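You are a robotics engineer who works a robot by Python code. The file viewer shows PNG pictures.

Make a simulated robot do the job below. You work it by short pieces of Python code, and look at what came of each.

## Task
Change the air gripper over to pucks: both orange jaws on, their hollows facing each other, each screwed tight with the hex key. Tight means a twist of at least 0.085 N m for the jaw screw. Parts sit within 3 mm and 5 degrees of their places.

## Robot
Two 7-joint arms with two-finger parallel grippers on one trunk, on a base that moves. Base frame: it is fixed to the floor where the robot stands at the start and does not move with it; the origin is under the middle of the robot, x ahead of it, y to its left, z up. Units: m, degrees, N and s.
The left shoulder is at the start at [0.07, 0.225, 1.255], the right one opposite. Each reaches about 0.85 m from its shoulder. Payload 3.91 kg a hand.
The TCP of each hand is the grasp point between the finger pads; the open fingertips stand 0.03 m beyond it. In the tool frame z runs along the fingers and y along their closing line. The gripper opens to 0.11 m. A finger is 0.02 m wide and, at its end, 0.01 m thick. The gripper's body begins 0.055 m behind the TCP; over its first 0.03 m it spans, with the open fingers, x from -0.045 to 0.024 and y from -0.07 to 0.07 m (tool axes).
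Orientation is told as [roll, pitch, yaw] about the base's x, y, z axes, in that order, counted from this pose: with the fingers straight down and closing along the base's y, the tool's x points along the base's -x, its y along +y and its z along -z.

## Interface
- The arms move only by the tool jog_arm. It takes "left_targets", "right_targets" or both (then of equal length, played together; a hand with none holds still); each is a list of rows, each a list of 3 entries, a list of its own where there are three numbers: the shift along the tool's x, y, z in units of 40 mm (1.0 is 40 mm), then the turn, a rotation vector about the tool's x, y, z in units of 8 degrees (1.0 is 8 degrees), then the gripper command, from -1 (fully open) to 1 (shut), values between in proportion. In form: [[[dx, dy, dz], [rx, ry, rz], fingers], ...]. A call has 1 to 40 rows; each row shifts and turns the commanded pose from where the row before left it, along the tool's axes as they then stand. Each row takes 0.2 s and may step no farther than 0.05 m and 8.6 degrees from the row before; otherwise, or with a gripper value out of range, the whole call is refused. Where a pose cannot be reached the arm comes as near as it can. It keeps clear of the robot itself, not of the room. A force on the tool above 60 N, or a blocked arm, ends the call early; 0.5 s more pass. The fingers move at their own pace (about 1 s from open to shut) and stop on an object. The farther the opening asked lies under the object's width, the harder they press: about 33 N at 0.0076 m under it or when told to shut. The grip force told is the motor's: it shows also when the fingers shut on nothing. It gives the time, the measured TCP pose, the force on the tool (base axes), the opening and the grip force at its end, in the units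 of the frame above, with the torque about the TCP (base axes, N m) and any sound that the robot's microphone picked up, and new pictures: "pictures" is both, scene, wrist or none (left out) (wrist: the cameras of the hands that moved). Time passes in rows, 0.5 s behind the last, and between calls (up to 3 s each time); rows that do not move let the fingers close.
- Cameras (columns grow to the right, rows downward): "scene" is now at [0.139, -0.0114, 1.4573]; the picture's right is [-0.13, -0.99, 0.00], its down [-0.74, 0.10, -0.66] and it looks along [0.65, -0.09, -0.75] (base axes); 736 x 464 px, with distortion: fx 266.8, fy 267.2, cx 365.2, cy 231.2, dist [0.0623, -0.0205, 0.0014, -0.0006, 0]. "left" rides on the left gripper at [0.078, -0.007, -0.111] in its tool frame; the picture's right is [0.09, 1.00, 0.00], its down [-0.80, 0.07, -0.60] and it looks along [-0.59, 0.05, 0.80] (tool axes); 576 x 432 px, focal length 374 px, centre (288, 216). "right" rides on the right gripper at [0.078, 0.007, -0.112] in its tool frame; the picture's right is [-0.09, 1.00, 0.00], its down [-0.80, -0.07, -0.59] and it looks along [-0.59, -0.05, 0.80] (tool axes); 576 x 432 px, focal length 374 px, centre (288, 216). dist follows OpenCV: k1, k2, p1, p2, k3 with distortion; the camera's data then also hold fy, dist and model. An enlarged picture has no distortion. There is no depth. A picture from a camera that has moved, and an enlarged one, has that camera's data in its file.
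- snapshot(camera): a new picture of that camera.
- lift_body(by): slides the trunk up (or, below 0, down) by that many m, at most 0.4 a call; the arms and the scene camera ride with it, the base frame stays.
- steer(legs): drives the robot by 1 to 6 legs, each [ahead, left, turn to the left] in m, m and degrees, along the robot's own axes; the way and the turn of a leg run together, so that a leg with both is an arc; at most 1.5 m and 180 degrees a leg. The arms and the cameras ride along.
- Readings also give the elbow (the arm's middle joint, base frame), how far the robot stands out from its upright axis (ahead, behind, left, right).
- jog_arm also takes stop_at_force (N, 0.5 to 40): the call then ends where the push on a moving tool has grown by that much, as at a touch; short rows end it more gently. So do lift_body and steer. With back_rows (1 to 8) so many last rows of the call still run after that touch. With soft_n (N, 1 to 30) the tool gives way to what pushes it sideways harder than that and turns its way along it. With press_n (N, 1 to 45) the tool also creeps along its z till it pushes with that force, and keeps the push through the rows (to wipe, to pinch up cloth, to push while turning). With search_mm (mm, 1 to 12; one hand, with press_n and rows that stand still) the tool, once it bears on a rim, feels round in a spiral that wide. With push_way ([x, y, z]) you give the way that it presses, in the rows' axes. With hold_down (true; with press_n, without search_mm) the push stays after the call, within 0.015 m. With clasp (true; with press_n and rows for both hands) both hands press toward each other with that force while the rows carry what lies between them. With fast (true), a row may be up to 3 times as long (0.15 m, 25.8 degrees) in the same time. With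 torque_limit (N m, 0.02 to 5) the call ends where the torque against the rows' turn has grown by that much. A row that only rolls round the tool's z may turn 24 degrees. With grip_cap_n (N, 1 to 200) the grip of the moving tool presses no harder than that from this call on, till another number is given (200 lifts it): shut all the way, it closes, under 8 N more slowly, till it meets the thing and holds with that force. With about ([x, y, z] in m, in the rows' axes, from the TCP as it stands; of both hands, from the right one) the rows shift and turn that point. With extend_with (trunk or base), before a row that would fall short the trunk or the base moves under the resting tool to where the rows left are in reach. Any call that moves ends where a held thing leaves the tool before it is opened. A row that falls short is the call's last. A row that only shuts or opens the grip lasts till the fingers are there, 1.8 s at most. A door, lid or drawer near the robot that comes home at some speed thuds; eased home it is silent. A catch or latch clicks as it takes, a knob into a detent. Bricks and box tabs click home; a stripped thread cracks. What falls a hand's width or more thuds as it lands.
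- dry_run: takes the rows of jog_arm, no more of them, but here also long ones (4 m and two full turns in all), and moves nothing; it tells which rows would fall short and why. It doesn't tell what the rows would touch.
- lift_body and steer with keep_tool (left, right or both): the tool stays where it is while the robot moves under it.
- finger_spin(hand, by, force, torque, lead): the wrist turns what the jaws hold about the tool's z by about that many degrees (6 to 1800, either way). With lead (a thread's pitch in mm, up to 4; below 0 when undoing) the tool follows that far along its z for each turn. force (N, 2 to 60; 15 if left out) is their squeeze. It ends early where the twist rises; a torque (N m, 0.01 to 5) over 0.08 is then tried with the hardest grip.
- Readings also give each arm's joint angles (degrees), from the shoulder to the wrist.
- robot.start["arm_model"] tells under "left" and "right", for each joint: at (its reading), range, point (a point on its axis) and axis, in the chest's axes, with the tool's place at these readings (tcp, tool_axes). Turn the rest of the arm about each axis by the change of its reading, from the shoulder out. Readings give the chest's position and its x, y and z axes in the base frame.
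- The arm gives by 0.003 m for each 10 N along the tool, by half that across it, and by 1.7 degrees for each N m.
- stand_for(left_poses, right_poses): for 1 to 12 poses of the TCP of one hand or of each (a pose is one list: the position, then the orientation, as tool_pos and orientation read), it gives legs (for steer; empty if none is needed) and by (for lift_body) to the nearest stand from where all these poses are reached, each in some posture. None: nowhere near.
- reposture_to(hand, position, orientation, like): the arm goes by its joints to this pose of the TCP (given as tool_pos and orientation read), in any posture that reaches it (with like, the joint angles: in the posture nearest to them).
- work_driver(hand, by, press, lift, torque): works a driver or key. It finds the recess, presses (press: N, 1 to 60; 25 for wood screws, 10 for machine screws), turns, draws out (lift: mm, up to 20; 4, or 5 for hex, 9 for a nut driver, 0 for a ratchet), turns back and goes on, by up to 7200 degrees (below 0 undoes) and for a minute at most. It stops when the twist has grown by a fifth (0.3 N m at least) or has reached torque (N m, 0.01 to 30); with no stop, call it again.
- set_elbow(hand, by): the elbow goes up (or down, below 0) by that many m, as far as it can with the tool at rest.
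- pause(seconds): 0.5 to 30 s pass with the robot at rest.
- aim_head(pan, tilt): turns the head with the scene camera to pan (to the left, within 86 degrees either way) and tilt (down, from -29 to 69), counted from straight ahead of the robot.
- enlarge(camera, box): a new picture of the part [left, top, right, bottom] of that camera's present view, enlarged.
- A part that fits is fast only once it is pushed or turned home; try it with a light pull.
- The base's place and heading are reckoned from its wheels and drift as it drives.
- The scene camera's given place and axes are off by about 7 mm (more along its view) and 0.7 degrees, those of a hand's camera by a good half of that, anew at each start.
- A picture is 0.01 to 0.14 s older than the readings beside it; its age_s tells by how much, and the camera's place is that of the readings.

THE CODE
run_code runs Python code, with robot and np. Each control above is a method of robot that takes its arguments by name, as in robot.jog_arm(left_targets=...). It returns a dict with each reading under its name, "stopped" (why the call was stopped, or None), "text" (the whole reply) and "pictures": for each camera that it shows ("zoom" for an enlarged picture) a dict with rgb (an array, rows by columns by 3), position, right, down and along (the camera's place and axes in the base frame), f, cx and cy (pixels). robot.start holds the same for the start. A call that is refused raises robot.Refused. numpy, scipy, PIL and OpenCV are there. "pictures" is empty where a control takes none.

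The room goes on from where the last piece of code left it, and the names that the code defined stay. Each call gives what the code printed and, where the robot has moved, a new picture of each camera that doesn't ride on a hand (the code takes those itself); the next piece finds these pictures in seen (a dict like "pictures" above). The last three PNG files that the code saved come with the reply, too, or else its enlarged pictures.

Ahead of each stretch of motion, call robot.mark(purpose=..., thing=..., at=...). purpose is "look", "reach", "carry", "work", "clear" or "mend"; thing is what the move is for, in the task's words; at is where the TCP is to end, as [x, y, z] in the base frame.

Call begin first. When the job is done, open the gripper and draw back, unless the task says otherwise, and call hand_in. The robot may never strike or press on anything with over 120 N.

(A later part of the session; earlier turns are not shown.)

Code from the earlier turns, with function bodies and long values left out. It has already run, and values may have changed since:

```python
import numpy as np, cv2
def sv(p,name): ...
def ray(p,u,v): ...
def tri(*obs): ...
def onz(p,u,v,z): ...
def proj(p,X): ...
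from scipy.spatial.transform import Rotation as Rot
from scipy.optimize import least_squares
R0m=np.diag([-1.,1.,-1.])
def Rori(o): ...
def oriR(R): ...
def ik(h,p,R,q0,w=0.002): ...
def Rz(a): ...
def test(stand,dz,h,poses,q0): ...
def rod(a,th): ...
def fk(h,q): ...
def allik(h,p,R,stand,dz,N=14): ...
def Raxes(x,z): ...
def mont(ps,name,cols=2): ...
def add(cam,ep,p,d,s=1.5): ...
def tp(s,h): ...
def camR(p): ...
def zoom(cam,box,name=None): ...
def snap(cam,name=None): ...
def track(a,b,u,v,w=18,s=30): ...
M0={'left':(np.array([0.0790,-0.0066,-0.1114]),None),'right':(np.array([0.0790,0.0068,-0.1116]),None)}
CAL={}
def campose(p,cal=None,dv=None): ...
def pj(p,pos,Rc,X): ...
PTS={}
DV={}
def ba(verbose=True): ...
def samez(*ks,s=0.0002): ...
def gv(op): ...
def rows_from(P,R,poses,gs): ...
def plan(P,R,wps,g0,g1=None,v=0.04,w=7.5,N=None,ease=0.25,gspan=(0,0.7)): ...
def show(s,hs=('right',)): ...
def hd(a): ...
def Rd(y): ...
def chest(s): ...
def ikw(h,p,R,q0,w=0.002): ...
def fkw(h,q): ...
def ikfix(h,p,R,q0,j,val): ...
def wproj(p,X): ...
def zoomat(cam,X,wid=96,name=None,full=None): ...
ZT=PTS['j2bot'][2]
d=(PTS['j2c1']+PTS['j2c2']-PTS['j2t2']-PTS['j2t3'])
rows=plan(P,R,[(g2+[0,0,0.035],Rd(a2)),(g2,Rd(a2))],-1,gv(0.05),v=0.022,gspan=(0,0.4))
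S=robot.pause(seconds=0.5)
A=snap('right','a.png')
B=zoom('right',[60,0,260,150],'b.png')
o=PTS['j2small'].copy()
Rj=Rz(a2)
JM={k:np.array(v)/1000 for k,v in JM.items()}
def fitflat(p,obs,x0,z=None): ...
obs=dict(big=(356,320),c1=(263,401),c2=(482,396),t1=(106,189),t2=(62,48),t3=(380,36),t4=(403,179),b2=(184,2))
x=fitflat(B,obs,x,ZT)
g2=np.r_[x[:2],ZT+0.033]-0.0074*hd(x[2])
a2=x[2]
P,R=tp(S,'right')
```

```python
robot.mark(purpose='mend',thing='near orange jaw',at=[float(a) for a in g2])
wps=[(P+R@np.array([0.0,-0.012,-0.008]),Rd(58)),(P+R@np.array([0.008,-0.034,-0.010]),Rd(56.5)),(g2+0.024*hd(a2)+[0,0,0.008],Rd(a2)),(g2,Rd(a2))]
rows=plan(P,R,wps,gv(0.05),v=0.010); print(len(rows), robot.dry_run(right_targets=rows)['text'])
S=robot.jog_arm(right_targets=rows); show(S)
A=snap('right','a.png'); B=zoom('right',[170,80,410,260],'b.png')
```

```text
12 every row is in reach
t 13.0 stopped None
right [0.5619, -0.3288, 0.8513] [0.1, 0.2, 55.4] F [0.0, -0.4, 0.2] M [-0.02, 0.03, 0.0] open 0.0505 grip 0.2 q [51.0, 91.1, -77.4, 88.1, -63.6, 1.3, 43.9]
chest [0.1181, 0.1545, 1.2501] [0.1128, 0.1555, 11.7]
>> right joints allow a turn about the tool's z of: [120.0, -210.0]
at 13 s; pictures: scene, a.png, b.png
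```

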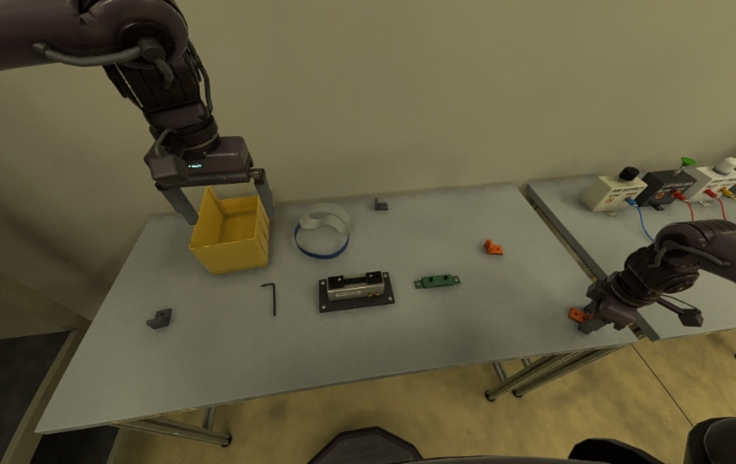

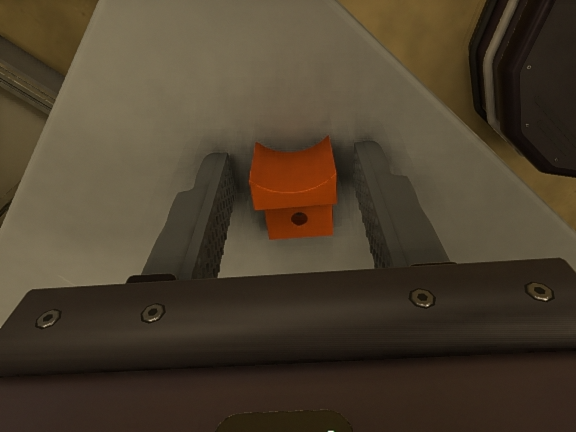

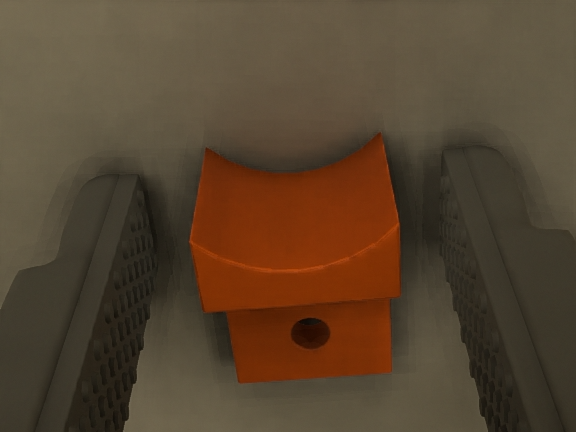

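```python
obs=dict(big=(310.5,333),c1=(239,383),c2=(391,372),t1=(204,312),t2=(190,242),t3=(399,225),t4=(400,296),b2=(207,148),b3=(381,133))
x=fitflat(B,obs,x); P,R=tp(S,'right'); print('pin in tool',R.T@(np.r_[x[:2],x[3]]-P)*1000)
robot.mark(purpose='reach',thing='near orange jaw',at=[float(a) for a in P])
S=robot.jog_arm(right_targets=[[[0,0,0],[0,0,0],1.0]]); show(S)
A=snap('right','a.png'); B=zoom('right',[213,125,373,245],'b.png')
```

```text
fit [ 0.5652 -0.322  55.7886  0.8185] res [-0.2  0.1 -0.3 -0.6  0.4 -0.7 -0.6 -0.1  0.7  0.2  0.1  0.1  0.8  0.6
 -0.5  0.2 -0.6 -0.2]
pin in tool [-7.5834  1.0667 32.7475]
t 14.3 stopped None
right [0.5619, -0.3286, 0.8511] [0.2, 0.2, 55.4] F [-0.5, 0.3, -0.3] M [-0.02, -0.02, -0.03] open 0.0296 grip 33.0 q [51.0, 91.0, -77.4, 87.9, -63.8, 1.5, 43.8]
chest [0.1184, 0.1546, 1.2501] [0.1128, 0.1555, 11.7]
>> right joints allow a turn about the tool's z of: [120.0, -210.0]
at 14 s; pictures: scene, a.png, b.png
```

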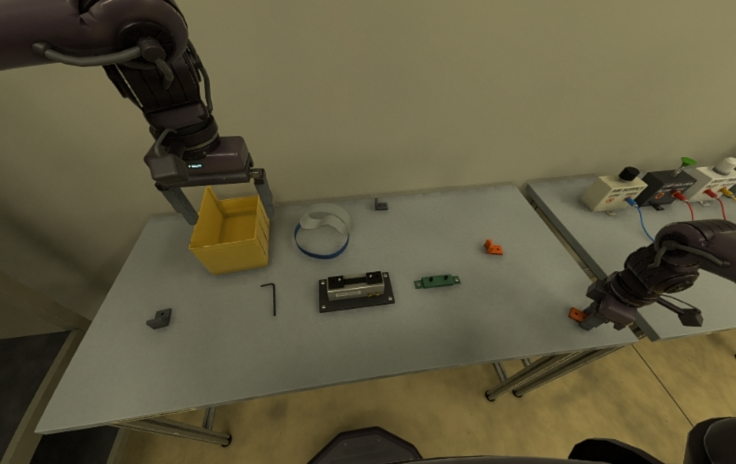

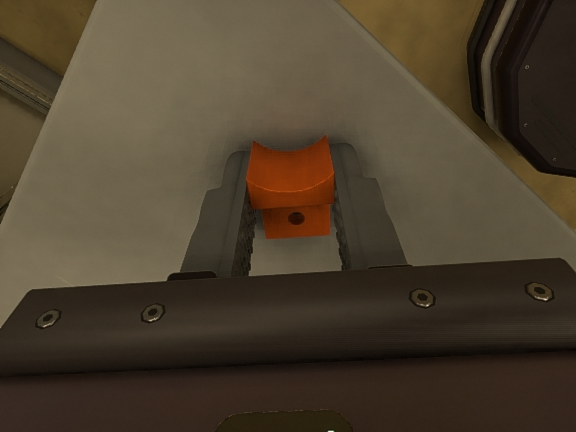

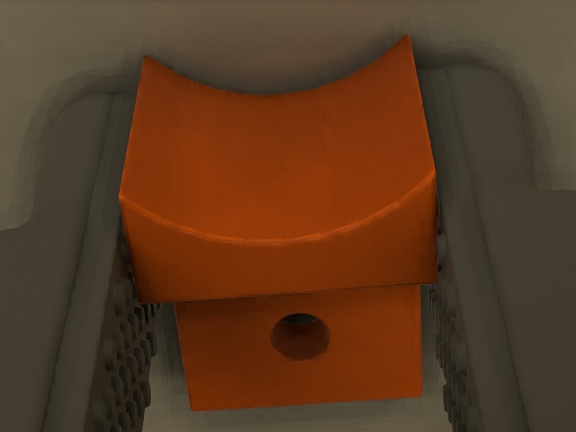

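```python
def camtool(h):
    m=M0[h]; return m[0]+CAL[h][:3],m[1]@Rot.from_rotvec(CAL[h][3:6]).as_matrix()
def fithand(p,obs):
    pos,Rc=camtool(p['cam'])
    def f(x):
        Rj=Rot.from_rotvec(x[3:]).as_matrix()@R0m
        return np.r_[np.concatenate([pj(p,pos,Rc,x[:3]+Rj@JM[k])-uv for k,uv in obs.items()]),x[3:5]/0.01]
    s=least_squares(f,[-0.0075,0,0.033,0,0,0],x_scale=0.001); print('in hand',s.x[:3]*1000,np.degrees(s.x[3:]),'res',np.round(s.fun,1)); return s.x
obs=dict(big=(300.5,336.5),c1=(192,411),c2=(423,396),t1=(140,304),t2=(119,197),t3=(436,172),t4=(438,282),b2=(145,54),b3=(409,35))
H2=fithand(B,obs); Bheld=B
aG=101.95
def jawpose(H,pin,head):
    Rj=Rot.from_rotvec([0,0,H[5]]).as_matrix()@R0m; Rt=Rz(head)@Rj.T
    return np.array(pin)-Rt@H[:3],Rt
ZSL=PTS['holeL'][2]
pl,Rl=jawpose(H2,np.r_[PTS['pinL'][:2],ZSL],aG); print(pl,oriR(Rl))
P,R=tp(S,'right')
rows=plan(P,R,[(P+[0,0.004,0.045],R),(np.array([0.575,-0.16,0.975]),Rd(70)),(np.array([0.585,0.12,0.995]),Rd(94)),(pl+[0,0,0.07],Rl)],1.0,v=0.04); print(len(rows))
print(robot.dry_run(right_targets=rows)['text'])
```

```text
in hand [-6.4594  0.0388 31.5439] [ 0.207  -0.2531  0.1343] res [ 0.3  0.4 -0.1  0.   0.  -0.4 -1.5 -0.9  0.7 -0.1  0.3  1.   0.2 -0.2
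  0.1  1.3 -0.2 -1.1  0.4 -0.4]
[0.5861 0.2562 0.9171] [  0.       0.     102.0843]
22
right hand would fall short: row 16, 17, 18, 19, 20, 21, 22 (row 16: joint 1, 2 at its end (1 is at the shoulder); short by 0.016 m and 1.0 degrees; another posture of the arm reaches the last pose; with extend_with the robot looks for a place from which the rows are in reach)
at 14 s; pictures: scene
```

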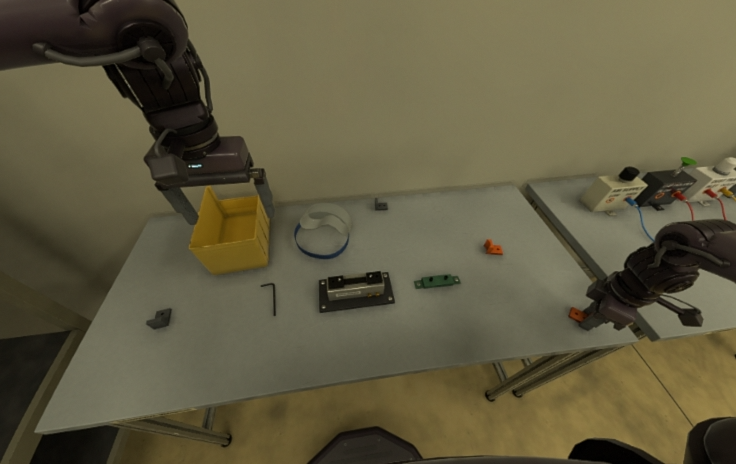

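```python
for name,wps in dict(
 a=[(P+[0,0.004,0.025],R),(np.array([0.56,-0.18,0.885]),Rd(68)),(np.array([0.565,-0.03,0.925]),Rd(82)),(np.array([0.58,0.12,0.975]),Rd(95)),(pl+[0,0,0.07],Rl)],
 b=[(P+[0,0.004,0.02],R),(np.array([0.58,-0.18,0.875]),Rd(68)),(np.array([0.575,-0.03,0.90]),Rd(82)),(np.array([0.58,0.10,0.965]),Rd(95)),(pl+[0,0,0.07],Rl)],
 c=[(P+[0,0.004,0.02],R),(np.array([0.53,-0.18,0.875]),Rd(68)),(np.array([0.53,-0.03,0.885]),Rd(82)),(np.array([0.56,0.10,0.955]),Rd(95)),(pl+[0,0,0.07],Rl)]).items():
    rows=plan(P,R,wps,1.0,v=0.04); print(name,len(rows),robot.dry_run(right_targets=rows)['text'])
q0=np.array(S['right_joint angles'])
q1=ikw('right',P+[0,0,0.04],R,q0)[0]; q2=ikw('right',pl+[0,0,0.07],Rl,[110,1,-118,84,-64,23,83])[0]; print(np.round(q1),np.round(q2))
tr=[fkw('right',q1+(q2-q1)*a) for a in np.linspace(0,1,9)]
print('   ',[tuple(np.round(t_[0],2).tolist()) for t_ in tr],[round(float(np.degrees(np.arccos(np.clip(-t_[1][2,2],-1,1))))) for t_ in tr])
```

```text
a 21 every row is in reach
b 21 every row is in reach
c 22 every row is in reach
[-15. 106. -21.  93. -53.  13.  53.] [ 112.    5. -120.   88.  -63.   23.   82.]
    [(0.56, -0.33, 0.89), (0.55, -0.27, 0.84), (0.56, -0.16, 0.81), (0.57, -0.03, 0.82), (0.58, 0.09, 0.85), (0.57, 0.18, 0.89), (0.56, 0.24, 0.93), (0.56, 0.26, 0.95), (0.59, 0.26, 0.99)] [0, 13, 26, 37, 43, 43, 35, 20, 0]
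at 14 s; pictures: scene
```

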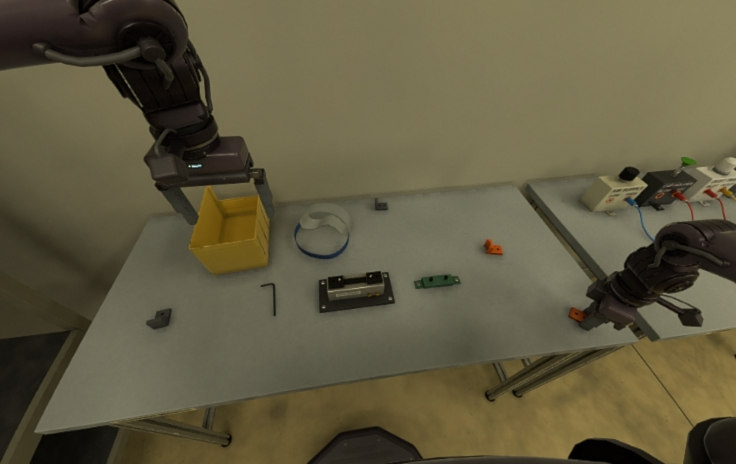

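```python
wps=[(P+[0,0.004,0.025],R),(np.array([0.56,-0.18,0.885]),Rd(68)),(np.array([0.565,-0.03,0.925]),Rd(82)),(np.array([0.58,0.12,0.975]),Rd(95)),(pl+[0,0,0.07],Rl)]
rows=plan(P,R,wps,1.0,v=0.036)
robot.mark(purpose='carry',thing='near orange jaw',at=[float(a) for a in pl])
S=robot.jog_arm(right_targets=rows+[[[0,0,0],[0,0,0],1.0]]); show(S); print('aim',pl+[0,0,0.07],oriR(Rl))
A=snap('right','a.png'); B=zoom('right',[213,50,373,170]); B2=zoom('right',[213,125,373,245]); LA=snap('left'); LB=zoom('left',[0,0,200,150])
mont([B,B2,LA,LB],'m.png')
for k in ('pinL','holeL','pinR'): print(k,wproj(B,PTS[k]))
```

```text
t 20.2 stopped None
right [0.5848, 0.2587, 0.9856] [-0.4, 0.3, 102.2] F [-0.3, -0.3, 0.0] M [0.03, -0.02, 0.0] open 0.0296 grip 33.2 q [107.9, 7.7, -112.9, 88.1, -70.3, 17.8, 79.6]
chest [0.118, 0.157, 1.2495] [0.1128, 0.1555, 11.7]
>> right joints allow a turn about the tool's z of: [100.0, -270.0]
aim [0.5861 0.2562 0.9871] [  0.       0.     102.0843]
m.png tile 576 432
pinL [285.6856 248.3989]
holeL [293.0797 328.2446]
pinR [ 238.7342 -338.559 ]
at 20 s; pictures: scene, a.png, m.png
```

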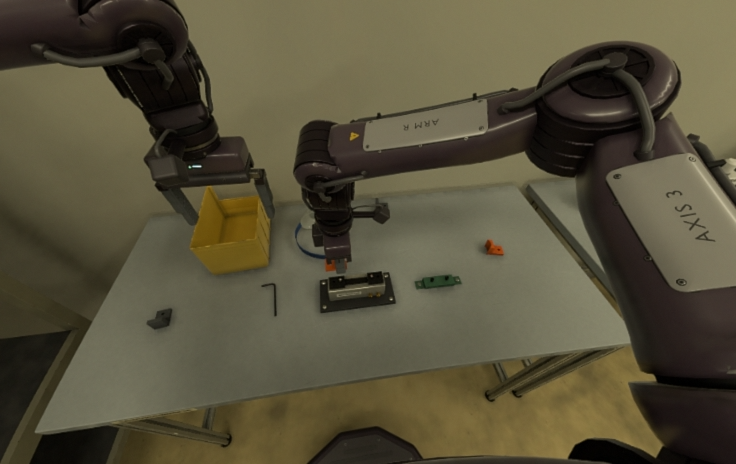

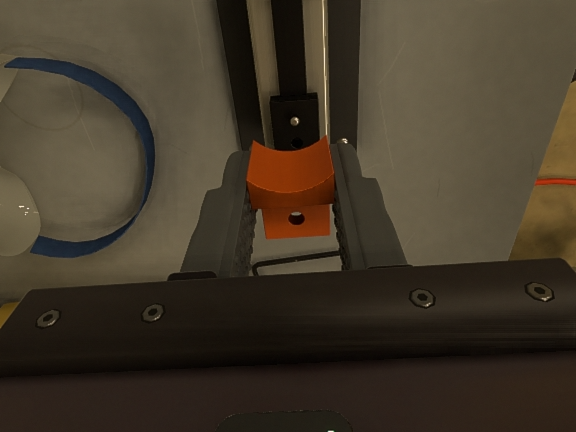

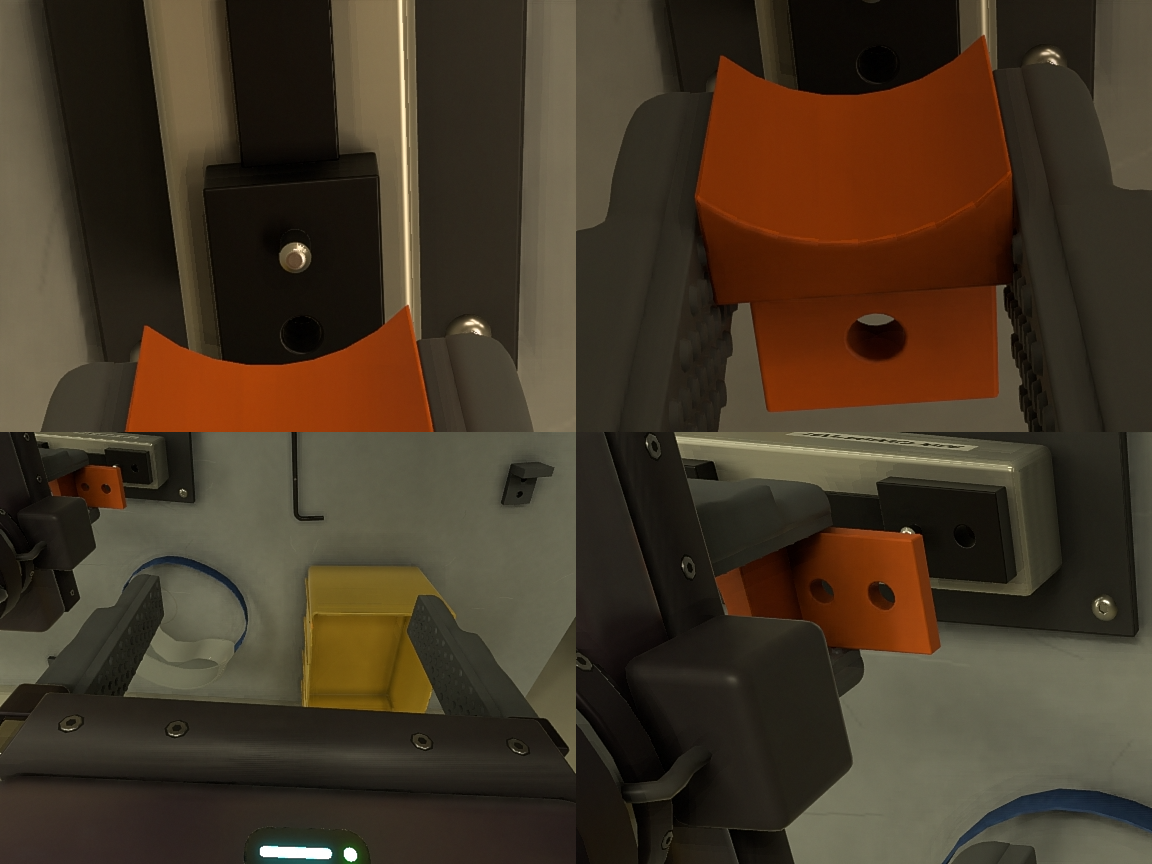

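```python
def bright(p,g=0.5):
    return (255*(p['rgb']/255.)**g).astype(np.uint8)
C=zoom('right',[246,85,342,157]); SC=zoom('scene',[310,240,405,320])
mont([bright(C),bright(LB),],'m.png'); sv(SC,'c.png')
```

```text
m.png tile 576 432
at 20 s; pictures: m.png, c.png
```

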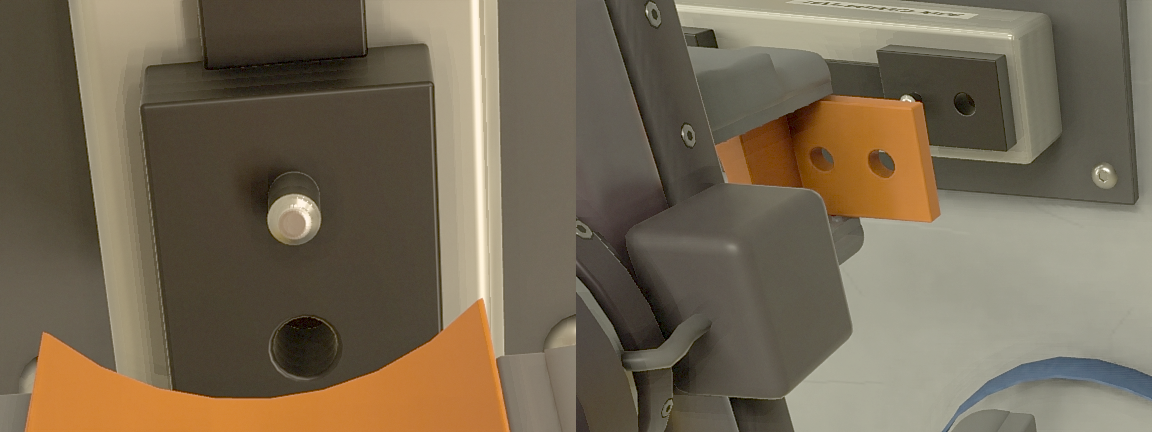

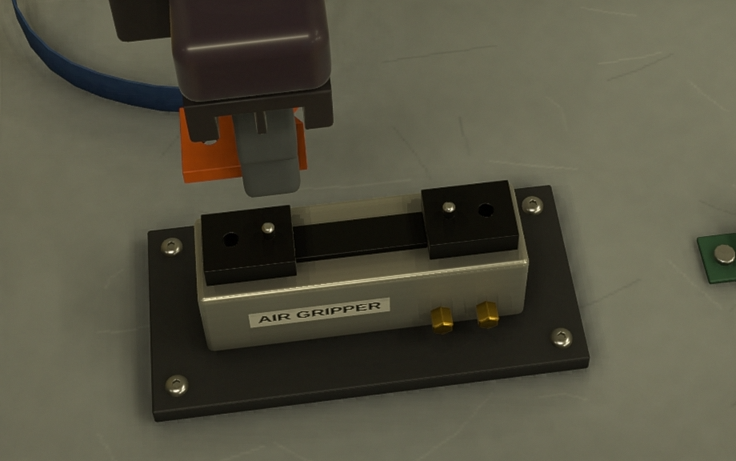

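```python
add('right',1,C,dict(pinL=(294.5,222),holeL=(305.5,346.5)),1.5)
add('right',1,B2,dict(hbig=(300.5,336.5),hc1=(192,411),hc2=(423,396)),1.5)
add('left',1,LB,dict(holeL=(388,104),sBL=(528,175),hbig=(305,163),hc2=(345,104),hc1=(357,222)),1.2)
add('scene',1,SC,dict(pinL=(268,228),holeL=(231,239),pinR=(449,207),holeR=(486,210),sFL=(176,384),sFR=(561,337),sBL=(171,246),sBR=(532,205),hc2=(182,172)),1.2)
ba(False)
for k in ('pinL','holeL','pinR','holeR','j2bot','scrL','scrR'): print(k,PTS[k])
for h in ('scene','left','right'): print(h,CAL[h][:3]*1000,np.degrees(CAL[h][3:]))
print('dv',DV[C['view']][:3]*1000,np.degrees(DV[C['view']][3:]))
obs=dict(big=(300.5,336.5),c1=(192,411),c2=(423,396),t1=(140,304),t2=(119,197),t3=(436,172),t4=(438,282),b2=(145,54),b3=(409,35))
H2=fithand(Bheld,obs)
P,R=tp(S,'right'); dv=DV[C['view']]; Pt=P+dv[:3]; Rt=Rot.from_rotvec(dv[3:]).as_matrix()@R
for k in ('hbig','hc1','hc2'): print(k,Rt.T@(PTS[k]-Pt)*1000)
def wonz(p,u,v,z):
    pos,Rc=campose(p,CAL,DV.get(p['view'])); d=Rc@np.array([(u-p['cx'])/p['f'],(v-p['cy'])/p['f'],1]); return pos+d*(z-pos[2])/d[2]
zs=PTS['holeL'][2]
pa=wonz(C,294.5,222,PTS['pinL'][2]); ho=wonz(C,305.5,346.5,zs); e1=wonz(C,141,105,zs); e2=wonz(C,435,82,zs)
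print(pa,ho,np.linalg.norm((pa-ho)[:2]),np.degrees(np.arctan2(*(ho-pa)[1::-1])),np.degrees(np.arctan2(*(e1-e2)[1::-1]))+90,np.linalg.norm(e1-e2))
d=PTS['holeL']-PTS['holeR']; print(np.degrees(np.arctan2(d[1],d[0])))
pl,Rl=jawpose(H2,np.r_[pa[:2],zs],102.0); print(pl,oriR(Rl),pl-Pt)
```

```text
pinL [0.5835 0.2632 0.8921]
holeL [0.5803 0.2786 0.8861]
pinR [0.5991 0.1886 0.8921]
holeR [0.6025 0.173  0.8861]
j2bot [ 0.5369 -0.2665  0.819 ]
scrL [0.6324 0.0301 0.8428]
scrR [ 0.6405 -0.0091  0.8428]
scene [-4.9691 -1.268  -1.369 ] [-0.1621  0.0286 -0.0651]
left [ 3.1982 -1.6815 -3.1936] [0.325  0.1871 0.2732]
right [-1.728  -1.2644  1.7654] [ 0.0928 -0.0934 -0.1426]
dv [ 0.57   -0.1409  0.0039] [-0.0076  0.0005 -0.0075]
in hand [-5.7698  0.0465 30.4156] [ 0.1519 -0.1817  0.0645] res [ 0.3  0.4 -0.1  0.   0.  -0.4 -1.5 -0.9  0.7 -0.1  0.4  1.   0.2 -0.2
  0.1  1.3 -0.2 -1.1  0.3 -0.3]
hbig [-22.147   -0.0617  23.9615]
hc1 [-33.2914 -15.0049  24.432 ]
hc2 [-34.5499  14.9703  25.9427]
[0.5835 0.2633 0.8921] [0.5803 0.2786 0.8861] 0.015612519957609703 101.93458843762943 101.87072035984909 0.02777840929415575
101.88588832610492
[0.5848 0.2577 0.9165] [  0.       0.     102.0645] [-0.0006 -0.0009 -0.0691]
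at 20 s; pictures: none, as the robot has not moved
```

```python
print(wonz(C,293.5,195,zs))
pinxy=ho-0.016*hd(101.9)
H2c=H2.copy(); H2c[:3]=[-0.0066,0,0.0319]
pl,Rl=jawpose(H2c,np.r_[pinxy[:2],zs],101.9); print(pl,oriR(Rl),pl-Pt)
robot.mark(purpose='carry',thing='near orange jaw',at=[float(a) for a in pl])
rows=plan(Pt,Rt,[(pl+[0,0,0.035],Rl),(pl+[0,0,0.0095],Rl)],1.0,v=0.014)
S=robot.jog_arm(right_targets=rows); show(S)
B=zoom('right',[213,110,373,230]); LB=zoom('left',[60,0,156,72]); SC=zoom('scene',[318,258,378,296])
mont([bright(B,.7),bright(LB,.7)],'m.png'); sv(SC,'c.png')
```

```text
[0.5836 0.263  0.8861]
[0.585  0.2565 0.918 ] [  0.       0.     101.9645] [-0.0004 -0.0021 -0.0676]
t 21.7 stopped None
right [0.5842, 0.2559, 0.9271] [0.1, -0.1, 101.6] F [-0.6, 0.3, 0.4] M [0.0, -0.03, 0.01] open 0.0296 grip 33.4 q [102.3, 6.8, -116.9, 86.2, -65.1, 13.7, 79.7]
chest [0.1191, 0.1581, 1.2488] [0.1128, 0.1555, 11.7]
>> right joints allow a turn about the tool's z of: [100.0, -270.0]
m.png tile 576 432
at 22 s; pictures: scene, m.png, c.png
```

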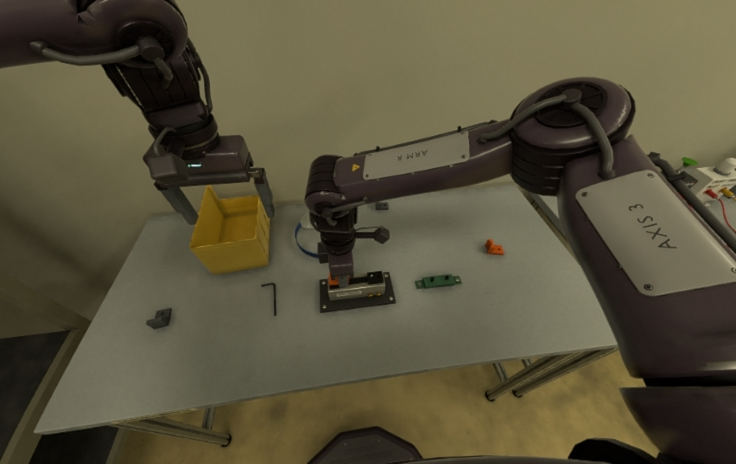

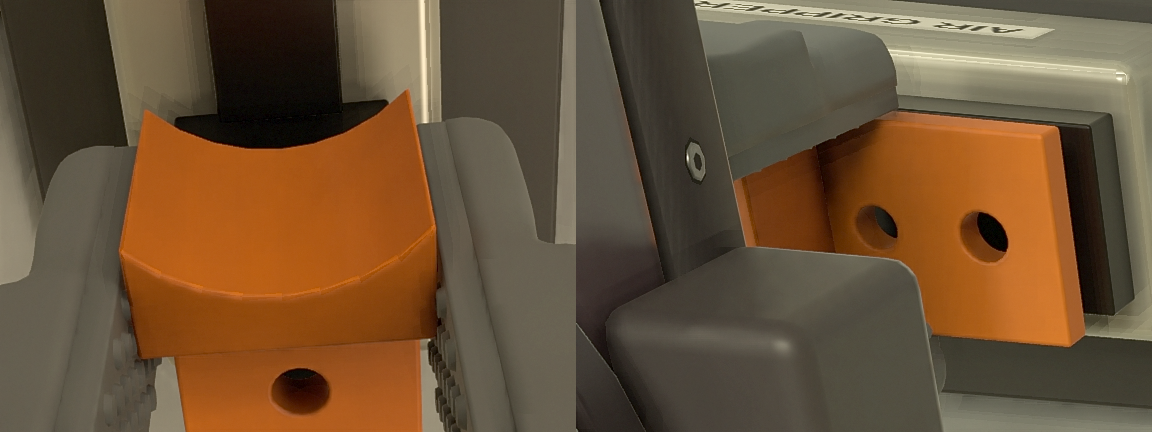

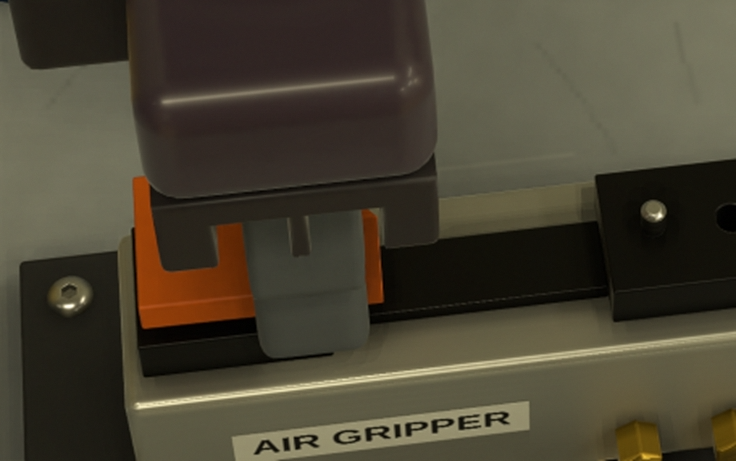

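```python
P,R=tp(S,'right')
eb=[wonz(C,146,66,zs-0.01),wonz(C,428,44,zs-0.01)]; print('edge before',eb,np.linalg.norm(eb[0]-eb[1]))
en=[wonz(B,176,119,zs-0.01),wonz(B,388,100,zs-0.01)]; print('edge now',en,np.linalg.norm(en[0]-en[1]))
print('shift',(en[0]+en[1]-eb[0]-eb[1])/2*1000)
print('left cam: slide corner/jaw big', wonz(LB,409,237,P[2]-0.0249),'pred',P+R@np.array([-0.0226,0,0.0249]),'hole',ho)
print('err tool',R.T@(pl-P)*1000)
```

```text
edge before [array([0.5992, 0.2557, 0.8761]), array([0.5722, 0.25  , 0.8761])] 0.027632625883218707
edge now [array([0.5983, 0.256 , 0.8761]), array([0.5715, 0.2502, 0.8761])] 0.02743539881735774
shift [-0.7975  0.2026  0.    ]
left cam: slide corner/jaw big [0.5817 0.2781 0.9022] pred [0.5796 0.2781 0.9022] hole [0.5803 0.2786 0.8861]
err tool [-0.3748 -0.8868  9.0854]
at 22 s; pictures: none, as the robot has not moved
```

```python
def dn(mm,g=1.0,dx=0,dy=0,rz=0): return [[dx/40,dy/40,mm/40],[0,0,rz/8],g]
robot.mark(purpose='carry',thing='near orange jaw',at=[float(a) for a in pl])
S=robot.jog_arm(right_targets=[dn(2,dx=-0.2,rz=-0.2)]+[dn(1.5)]*6,stop_at_force=4); show(S)
B=zoom('right',[213,110,373,230]); LB=zoom('left',[60,0,156,72]); SC=zoom('scene',[318,258,378,296])
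mont([bright(B,.7),bright(LB,.7)],'m.png'); sv(SC,'c.png')
```

```text
t 23.9 stopped stopped in row 7 (right hand): the force on the tool changed by as much as was asked; the commanded pose now lies on the row's line, as far along as the tool got
right [0.5843, 0.2552, 0.9187] [0.1, -0.1, 102.2] F [0.4, -0.5, -0.3] M [-0.02, 0.01, 0.0] open 0.0296 grip 32.9 q [101.3, 6.4, -117.4, 85.5, -64.6, 13.1, 79.0]
chest [0.1192, 0.158, 1.2487] [0.1128, 0.1555, 11.7]
>> right joints allow a turn about the tool's z of: [100.0, -270.0]
>> stopped in row 7 (right hand): the force on the tool changed by as much as was asked; the commanded pose now lies on the row's line, as far along as the tool got
m.png tile 576 432
at 24 s; pictures: scene, m.png, c.png
```

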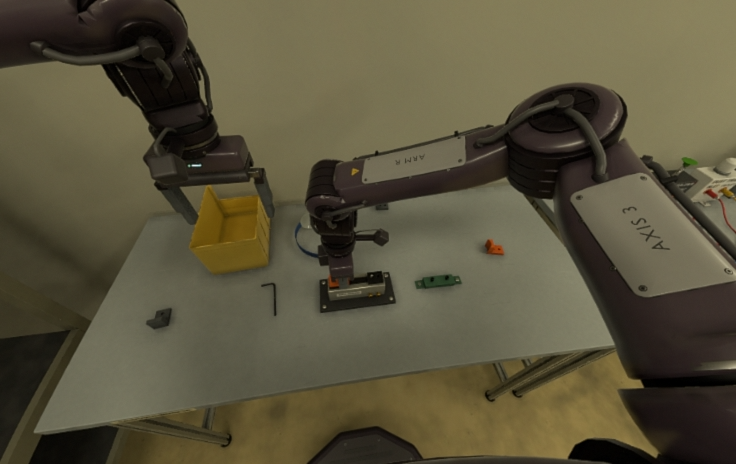

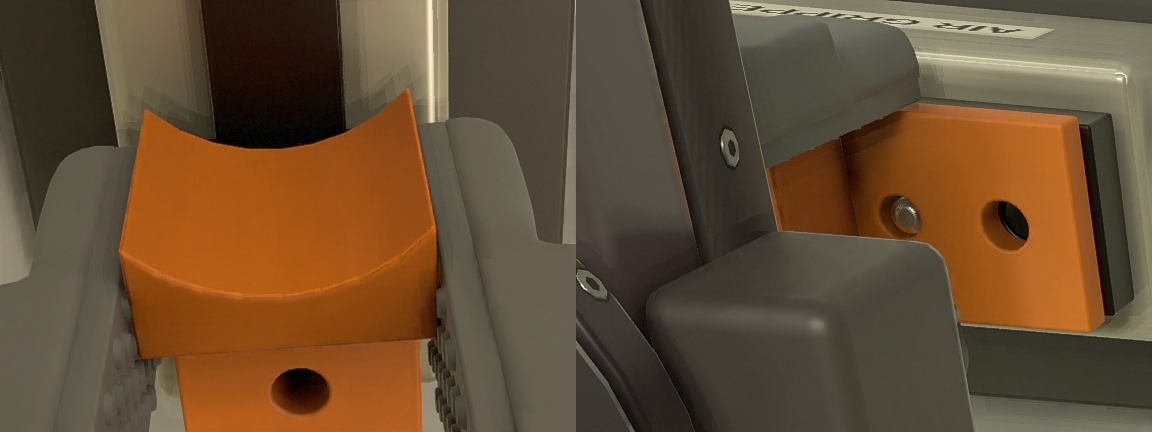

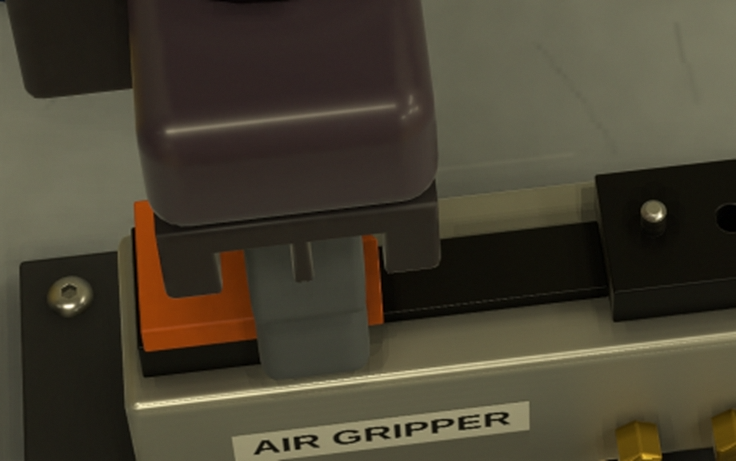

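```python
robot.mark(purpose='work',thing='near orange jaw',at=[float(a) for a in pl])
S=robot.jog_arm(right_targets=[dn(0)]*4,press_n=8); show(S)
P,R=tp(S,'right'); PL_seat=P.copy()
robot.mark(purpose='clear',thing='near orange jaw',at=[float(a) for a in P+[0,0,0.05]])
go=gv(0.05)
S=robot.jog_arm(right_targets=[dn(0,go),dn(-1,go),dn(-8,go),dn(-16,go),dn(-16,go),dn(-9,go)]); show(S)
A=snap('right'); B=zoomat('right',pinxy+[0,0,0.015],160,None,A); LB=zoom('left',[60,0,156,72]); SC=zoom('scene',[318,258,378,296])
mont([bright(B,.7),bright(LB,.7)],'m.png'); sv(SC,'c.png')
```

```text
t 24.8 stopped None
right [0.5841, 0.2552, 0.9185] [0.1, -0.1, 102.1] F [-1.0, -1.1, 8.3] M [-0.05, 0.02, 0.01] open 0.0296 grip 33.0 q [101.2, 6.2, -117.4, 85.2, -64.6, 13.1, 78.9]
chest [0.1174, 0.1573, 1.2488] [0.1128, 0.1555, 11.7]
>> right joints allow a turn about the tool's z of: [100.0, -270.0]
t 27.0 stopped None
right [0.5834, 0.256, 0.9652] [0.1, -0.1, 102.1] F [0.1, -0.3, 0.2] M [0.0, -0.02, 0.01] open 0.0504 grip 0.0 q [105.7, 8.0, -113.7, 87.9, -69.0, 16.2, 79.3]
chest [0.1179, 0.1583, 1.2476] [0.1128, 0.1555, 11.7]
>> right joints allow a turn about the tool's z of: [100.0, -270.0]
m.png tile 576 432
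at 27 s; pictures: scene, m.png, c.png
```

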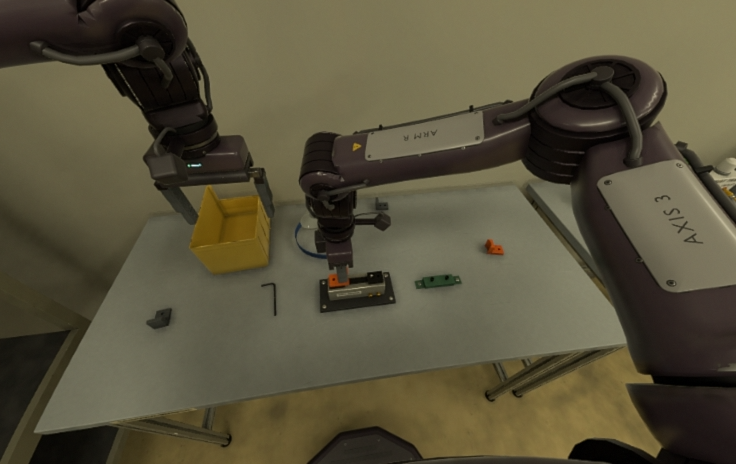

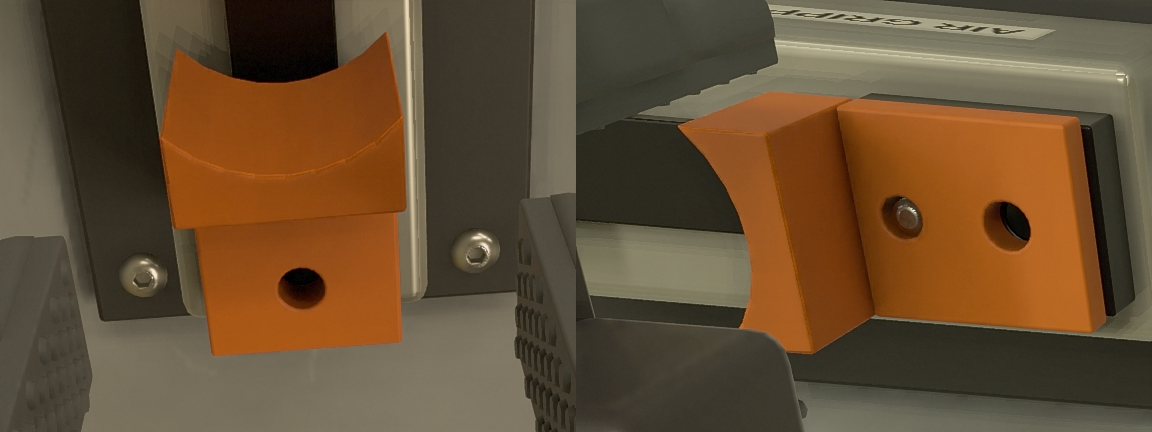

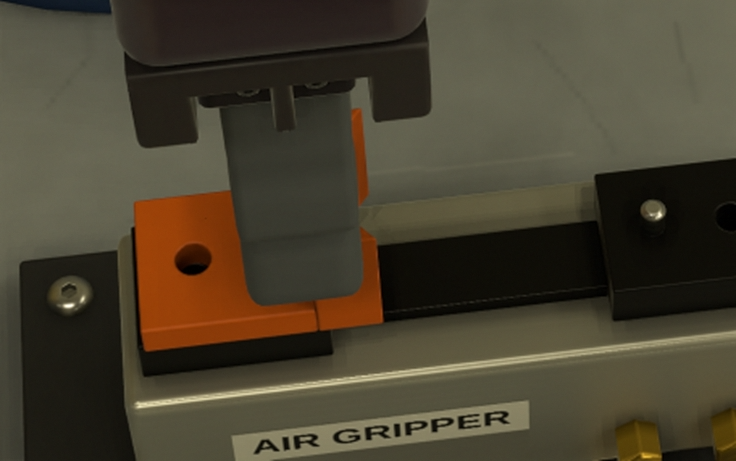

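```python
add('right',1,B,dict(sBL=(143,276),sFL=(476,250),JLbig=(301.5,289),JLc1=(213,355),JLc2=(402,342)),1.5)
add('left',1,LB,dict(JLbig=(430,225),JLc2=(486,124),JLc1=(514,331)),2)
add('scene',1,SC,dict(JLbig=(193,259),JLc2=(142,333),JLc1=(135,202),pinR=(654,210),sBL=(69,293)),2)
ba(False)
for k in ('pinL','holeL','JLbig','JLc1','JLc2','j1big','j1small','j1c1','j1c2','j1t4','j1bot'): print(k,PTS[k])
a1=-89.5
g1=PTS['j1big']-0.0234*hd(a1); g1[2]=PTS['j1bot'][2]+0.033
P,R=tp(S,'right')
rows=plan(P,R,[(np.array([0.62,0.15,0.985]),Rd(100)),(np.array([0.72,-0.08,0.955]),Rd(93)),(g1+[0,0,0.055],Rd(a1+180))],go,gv(0.055),v=0.04); print(len(rows),robot.dry_run(right_targets=rows)['text'])
robot.mark(purpose='reach',thing='far orange jaw',at=[float(a) for a in g1])
S=robot.jog_arm(right_targets=rows); show(S); print(g1)
A=snap('right','a.png'); B=zoomat('right',PTS['j1small']+[0,0,0.008],160,'b.png',A)
for k in sorted(PTS):
    if k.startswith('j1'): print(k,wproj(B,PTS[k]))
```

```text
pinL [0.5833 0.2629 0.8925]
holeL [0.5801 0.2783 0.8865]
JLbig [0.5799 0.2781 0.8944]
JLc1 [0.5921 0.2916 0.8942]
JLc2 [0.563  0.2855 0.8943]
j1big [ 0.7573 -0.1753  0.8265]
j1small [ 0.7576 -0.1592  0.8265]
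j1c1 [ 0.7426 -0.1858  0.8264]
j1c2 [ 0.7719 -0.1861  0.8264]
j1t4 [ 0.743  -0.1514  0.8506]
j1bot [ 0.7428 -0.1393  0.8195]
16 every row is in reach
t 31.3 stopped None
right [0.7584, -0.1505, 0.9074] [0.2, 0.1, 90.5] F [0.1, 0.7, 0.7] M [-0.01, 0.0, -0.03] open 0.0543 grip 0.1 q [98.4, 45.6, -126.4, 60.5, -65.8, 19.5, 28.5]
chest [0.1201, 0.1561, 1.2544] [0.1128, 0.1555, 11.7]
>> right joints allow a turn about the tool's z of: [160.0, -210.0]
[ 0.7571 -0.1519  0.8525]
j1big [280.5635  83.1346]
j1bot [389.7298 298.5757]
j1c1 [385.1165  -7.6224]
j1c2 [165.4627   8.5241]
j1small [287.0719 197.1303]
j1t3 [407.5941 391.2806]
j1t4 [401.7728 309.9638]
at 31 s; pictures: scene, a.png, b.png
```

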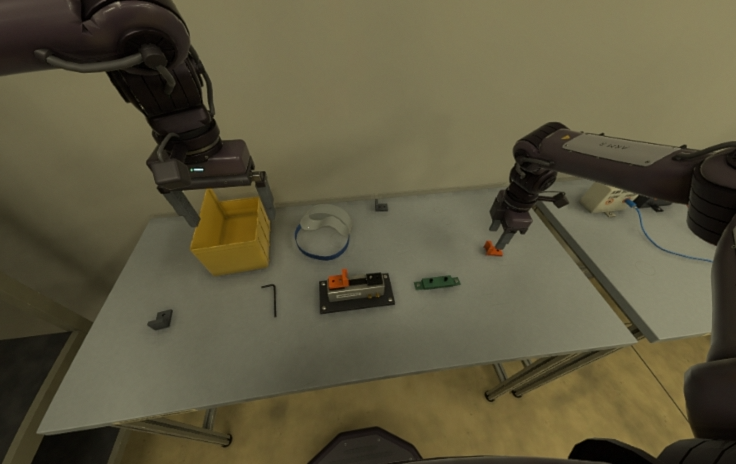

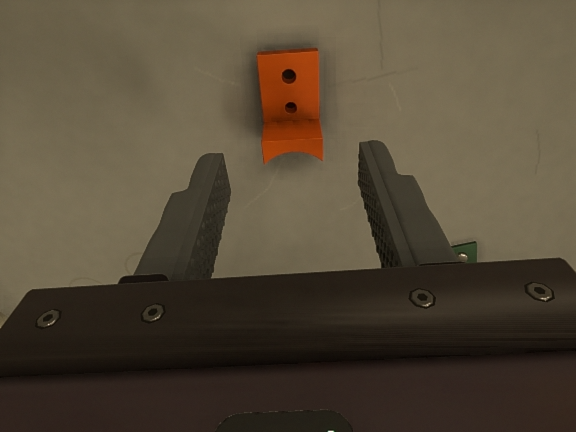

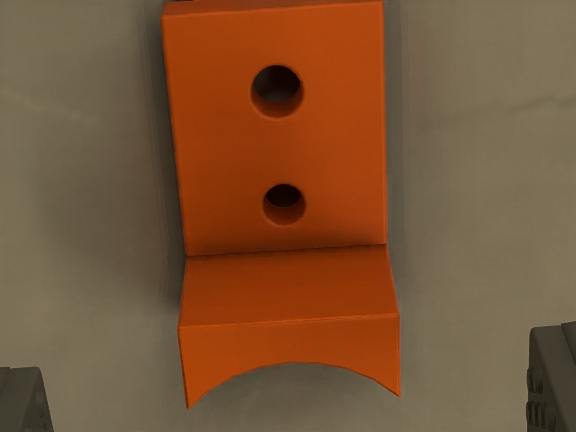

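```python
obs=dict(big=(277,91),small=(284,204),c2=(163,16),c1=(383,1),t4=(179,327),t1=(398,313),t3=(188,409),t2=(401,397))
x=fitflat(B,obs,[0.757,-0.16,-90,0.819])
add('right',1,B,dict(j1big=(277,91),j1small=(284,204),j1c2=(163,16),j1c1=(383,1),j1t4=(398,313),j1t3=(401,397)),1.5)
g1=np.r_[x[:2],0.8193+0.033]-0.0074*hd(x[2]); a1=x[2]
P,R=tp(S,'right')
rows=plan(P,R,[(g1+[0,0,0.03],Rd(a1+180)),(g1,Rd(a1+180))],gv(0.055),v=0.015)
robot.mark(purpose='reach',thing='far orange jaw',at=[float(a) for a in g1])
S=robot.jog_arm(right_targets=rows); show(S); print(g1)
A=snap('right','a.png'); B=zoom('right',[193,80,393,230],'b.png')
```

```text
fit [  0.7581  -0.1582 -90.8343   0.819 ] res [ 0.3 -0.8  0.3 -0.9 -0.8  0.6  0.1  0.3 -0.2  0.8  1.1  1.6  0.1 -0.8
 -1.  -1. ]
t 32.7 stopped None
right [0.7575, -0.1524, 0.851] [-0.1, 0.0, 89.4] F [0.2, 0.5, 0.0] M [0.0, 0.04, -0.04] open 0.0543 grip 0.0 q [90.2, 43.4, -125.2, 55.5, -59.7, 18.9, 29.7]
chest [0.12, 0.156, 1.2544] [0.1128, 0.1555, 11.7]
>> right joints allow a turn about the tool's z of: [160.0, -210.0]
[ 0.7582 -0.1508  0.8523]
at 33 s; pictures: scene, a.png, b.png
```

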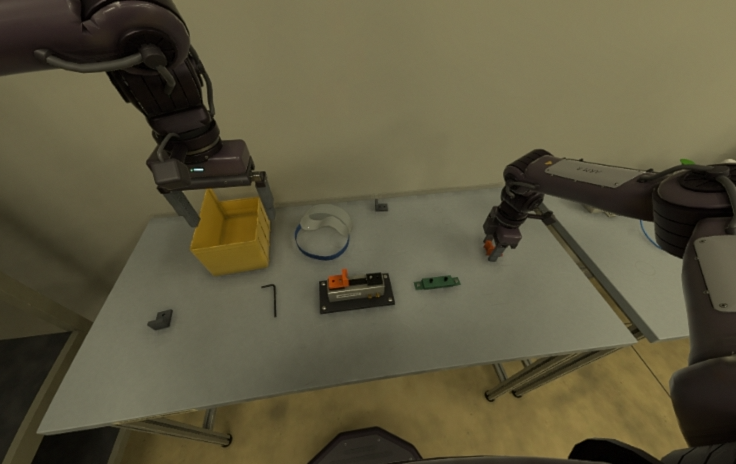

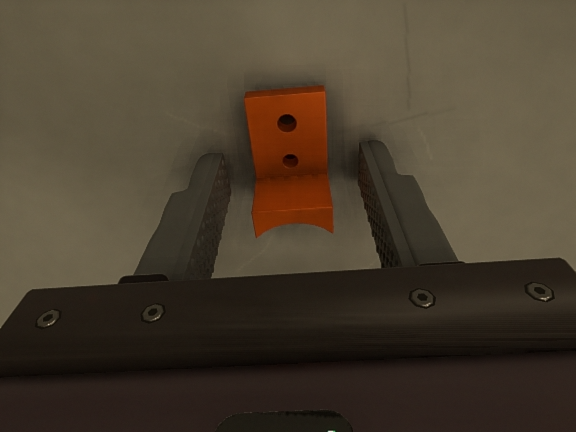

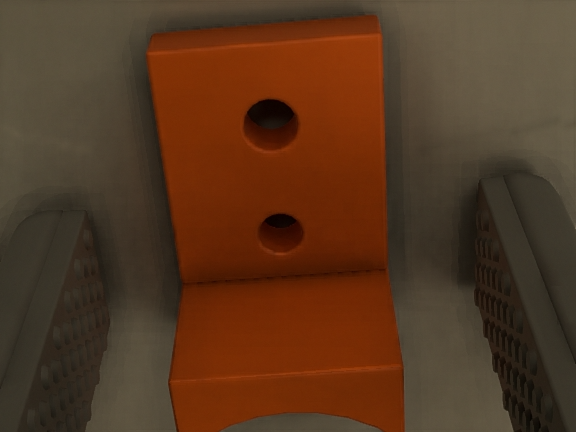

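```python
obs=dict(big=(271,125),small=(281,234),c2=(149,54),c1=(381,34),t4=(171,382),t1=(402,365))
x=fitflat(B,obs,x); P,R=tp(S,'right'); print('pin in tool',R.T@(np.r_[x[:2],x[3]]-P)*1000)
S=robot.jog_arm(right_targets=[dn(0,1.0)]); show(S)
Bh1=zoom('right',[183,78,403,243],'b.png')
```

```text
fit [  0.7577  -0.1582 -90.6895   0.8181] res [ 0.3 -0.6  0.2 -2.  -0.8  0.8 -0.   1.  -0.4 -0.4  0.7  0.9]
pin in tool [ 5.8251 -0.2511 32.9138]
t 33.9 stopped None
right [0.757, -0.1532, 0.8523] [0.0, -0.1, 89.2] F [0.1, -0.6, -1.0] M [-0.01, 0.01, 0.01] open 0.0294 grip 33.4 q [90.1, 43.2, -125.1, 55.1, -59.9, 19.2, 29.8]
chest [0.1201, 0.156, 1.2544] [0.1128, 0.1555, 11.7]
>> right joints allow a turn about the tool's z of: [160.0, -210.0]
at 34 s; pictures: scene, b.png
```

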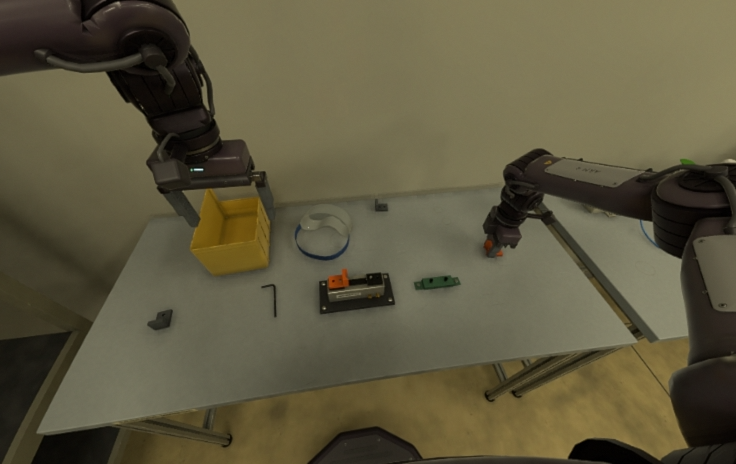

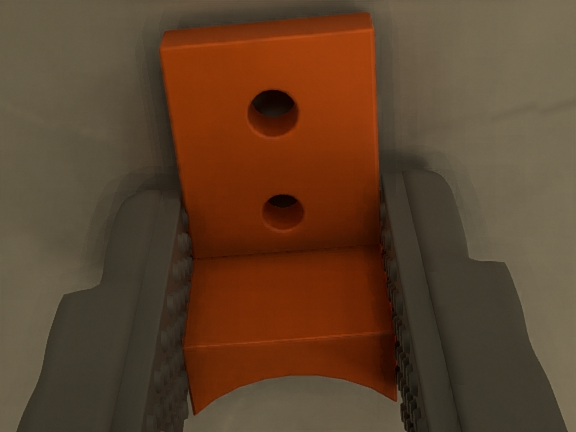

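```python
def fithand(p,obs,flip=False):
    pos,Rc=camtool(p['cam']); Rb=R0m@Rz(180) if flip else R0m
    def f(x):
        Rj=Rot.from_rotvec(x[3:]).as_matrix()@Rb
        return np.r_[np.concatenate([pj(p,pos,Rc,x[:3]+Rj@JM[k])-uv for k,uv in obs.items()]),x[3:5]/0.01]
    s=least_squares(f,[0,0,0.033,0,0,0],x_scale=0.001); print('in hand',s.x[:3]*1000,np.degrees(s.x[3:]),'res',np.round(s.fun,1)); return s.x
obs1=dict(big=(273,113),small=(283.5,212),c2=(161,48),c1=(373,28),t4=(186,348),t1=(395,332),t3=(195,415),t2=(398,402))
H1=fithand(Bh1,obs1,True)
zs=PTS['holeR'][2]; aR=101.9
pinR=PTS['holeR']+0.016*hd(aR); print(pinR,PTS['pinR'])
Rr=Rd(aR+np.degrees(H1[5])); pr=pinR-Rr@H1[:3]; print(pr,oriR(Rr))
P,R=tp(S,'right')
rows=plan(P,R,[(P+[-0.002,0.004,0.035],R),(np.array([0.70,-0.02,0.94]),Rd(94)),(np.array([0.62,0.14,0.962]),Rd(100)),(pr+[0,0,0.03],Rr)],1.0,v=0.036); print(len(rows),robot.dry_run(right_targets=rows)['text'])
robot.mark(purpose='carry',thing='far orange jaw',at=[float(a) for a in pr])
S=robot.jog_arm(right_targets=rows+[dn(0)]); show(S)
A=snap('right','a.png'); B=zoom('right',[183,60,403,225]); LB=zoom('left',[0,0,160,120]); SC=zoom('scene',[318,250,405,315],'c.png')
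mont([bright(B,.7),bright(LB,.7)],'m.png')
for k in ('sFR','sBR','pinR','holeR'): print(k,wproj(B,PTS[k]))
```

```text
in hand [ 6.8895  0.0568 32.4576] [ 0.1715 -0.1562 -0.2957] res [ 0.7 -0.8 -0.  -0.9 -0.3  1.   0.6  1.1 -2.5  0.   1.1 -0.1  0.8  0.5
 -0.2 -1.   0.3 -0.3]
[0.599  0.1884 0.8865] [0.5989 0.1883 0.8925]
[0.5977 0.1951 0.919 ] [  0.       0.     101.6043]
16 every row is in reach
t 38.1 stopped None
right [0.5992, 0.1962, 0.9485] [0.1, 0.0, 101.6] F [-0.6, 1.2, -0.3] M [-0.03, 0.01, 0.01] open 0.0292 grip 33.2 q [102.7, 18.4, -114.0, 93.1, -69.4, 10.8, 74.4]
chest [0.1183, 0.1579, 1.2522] [0.1128, 0.1555, 11.7]
>> right joints allow a turn about the tool's z of: [100.0, -260.0]
m.png tile 576 432
sFR [ 436.778  -182.8732]
sBR [ 102.8273 -145.9192]
pinR [291.8819 173.8517]
holeR [283.3729  73.6246]
at 38 s; pictures: scene, a.png, c.png, m.png
```

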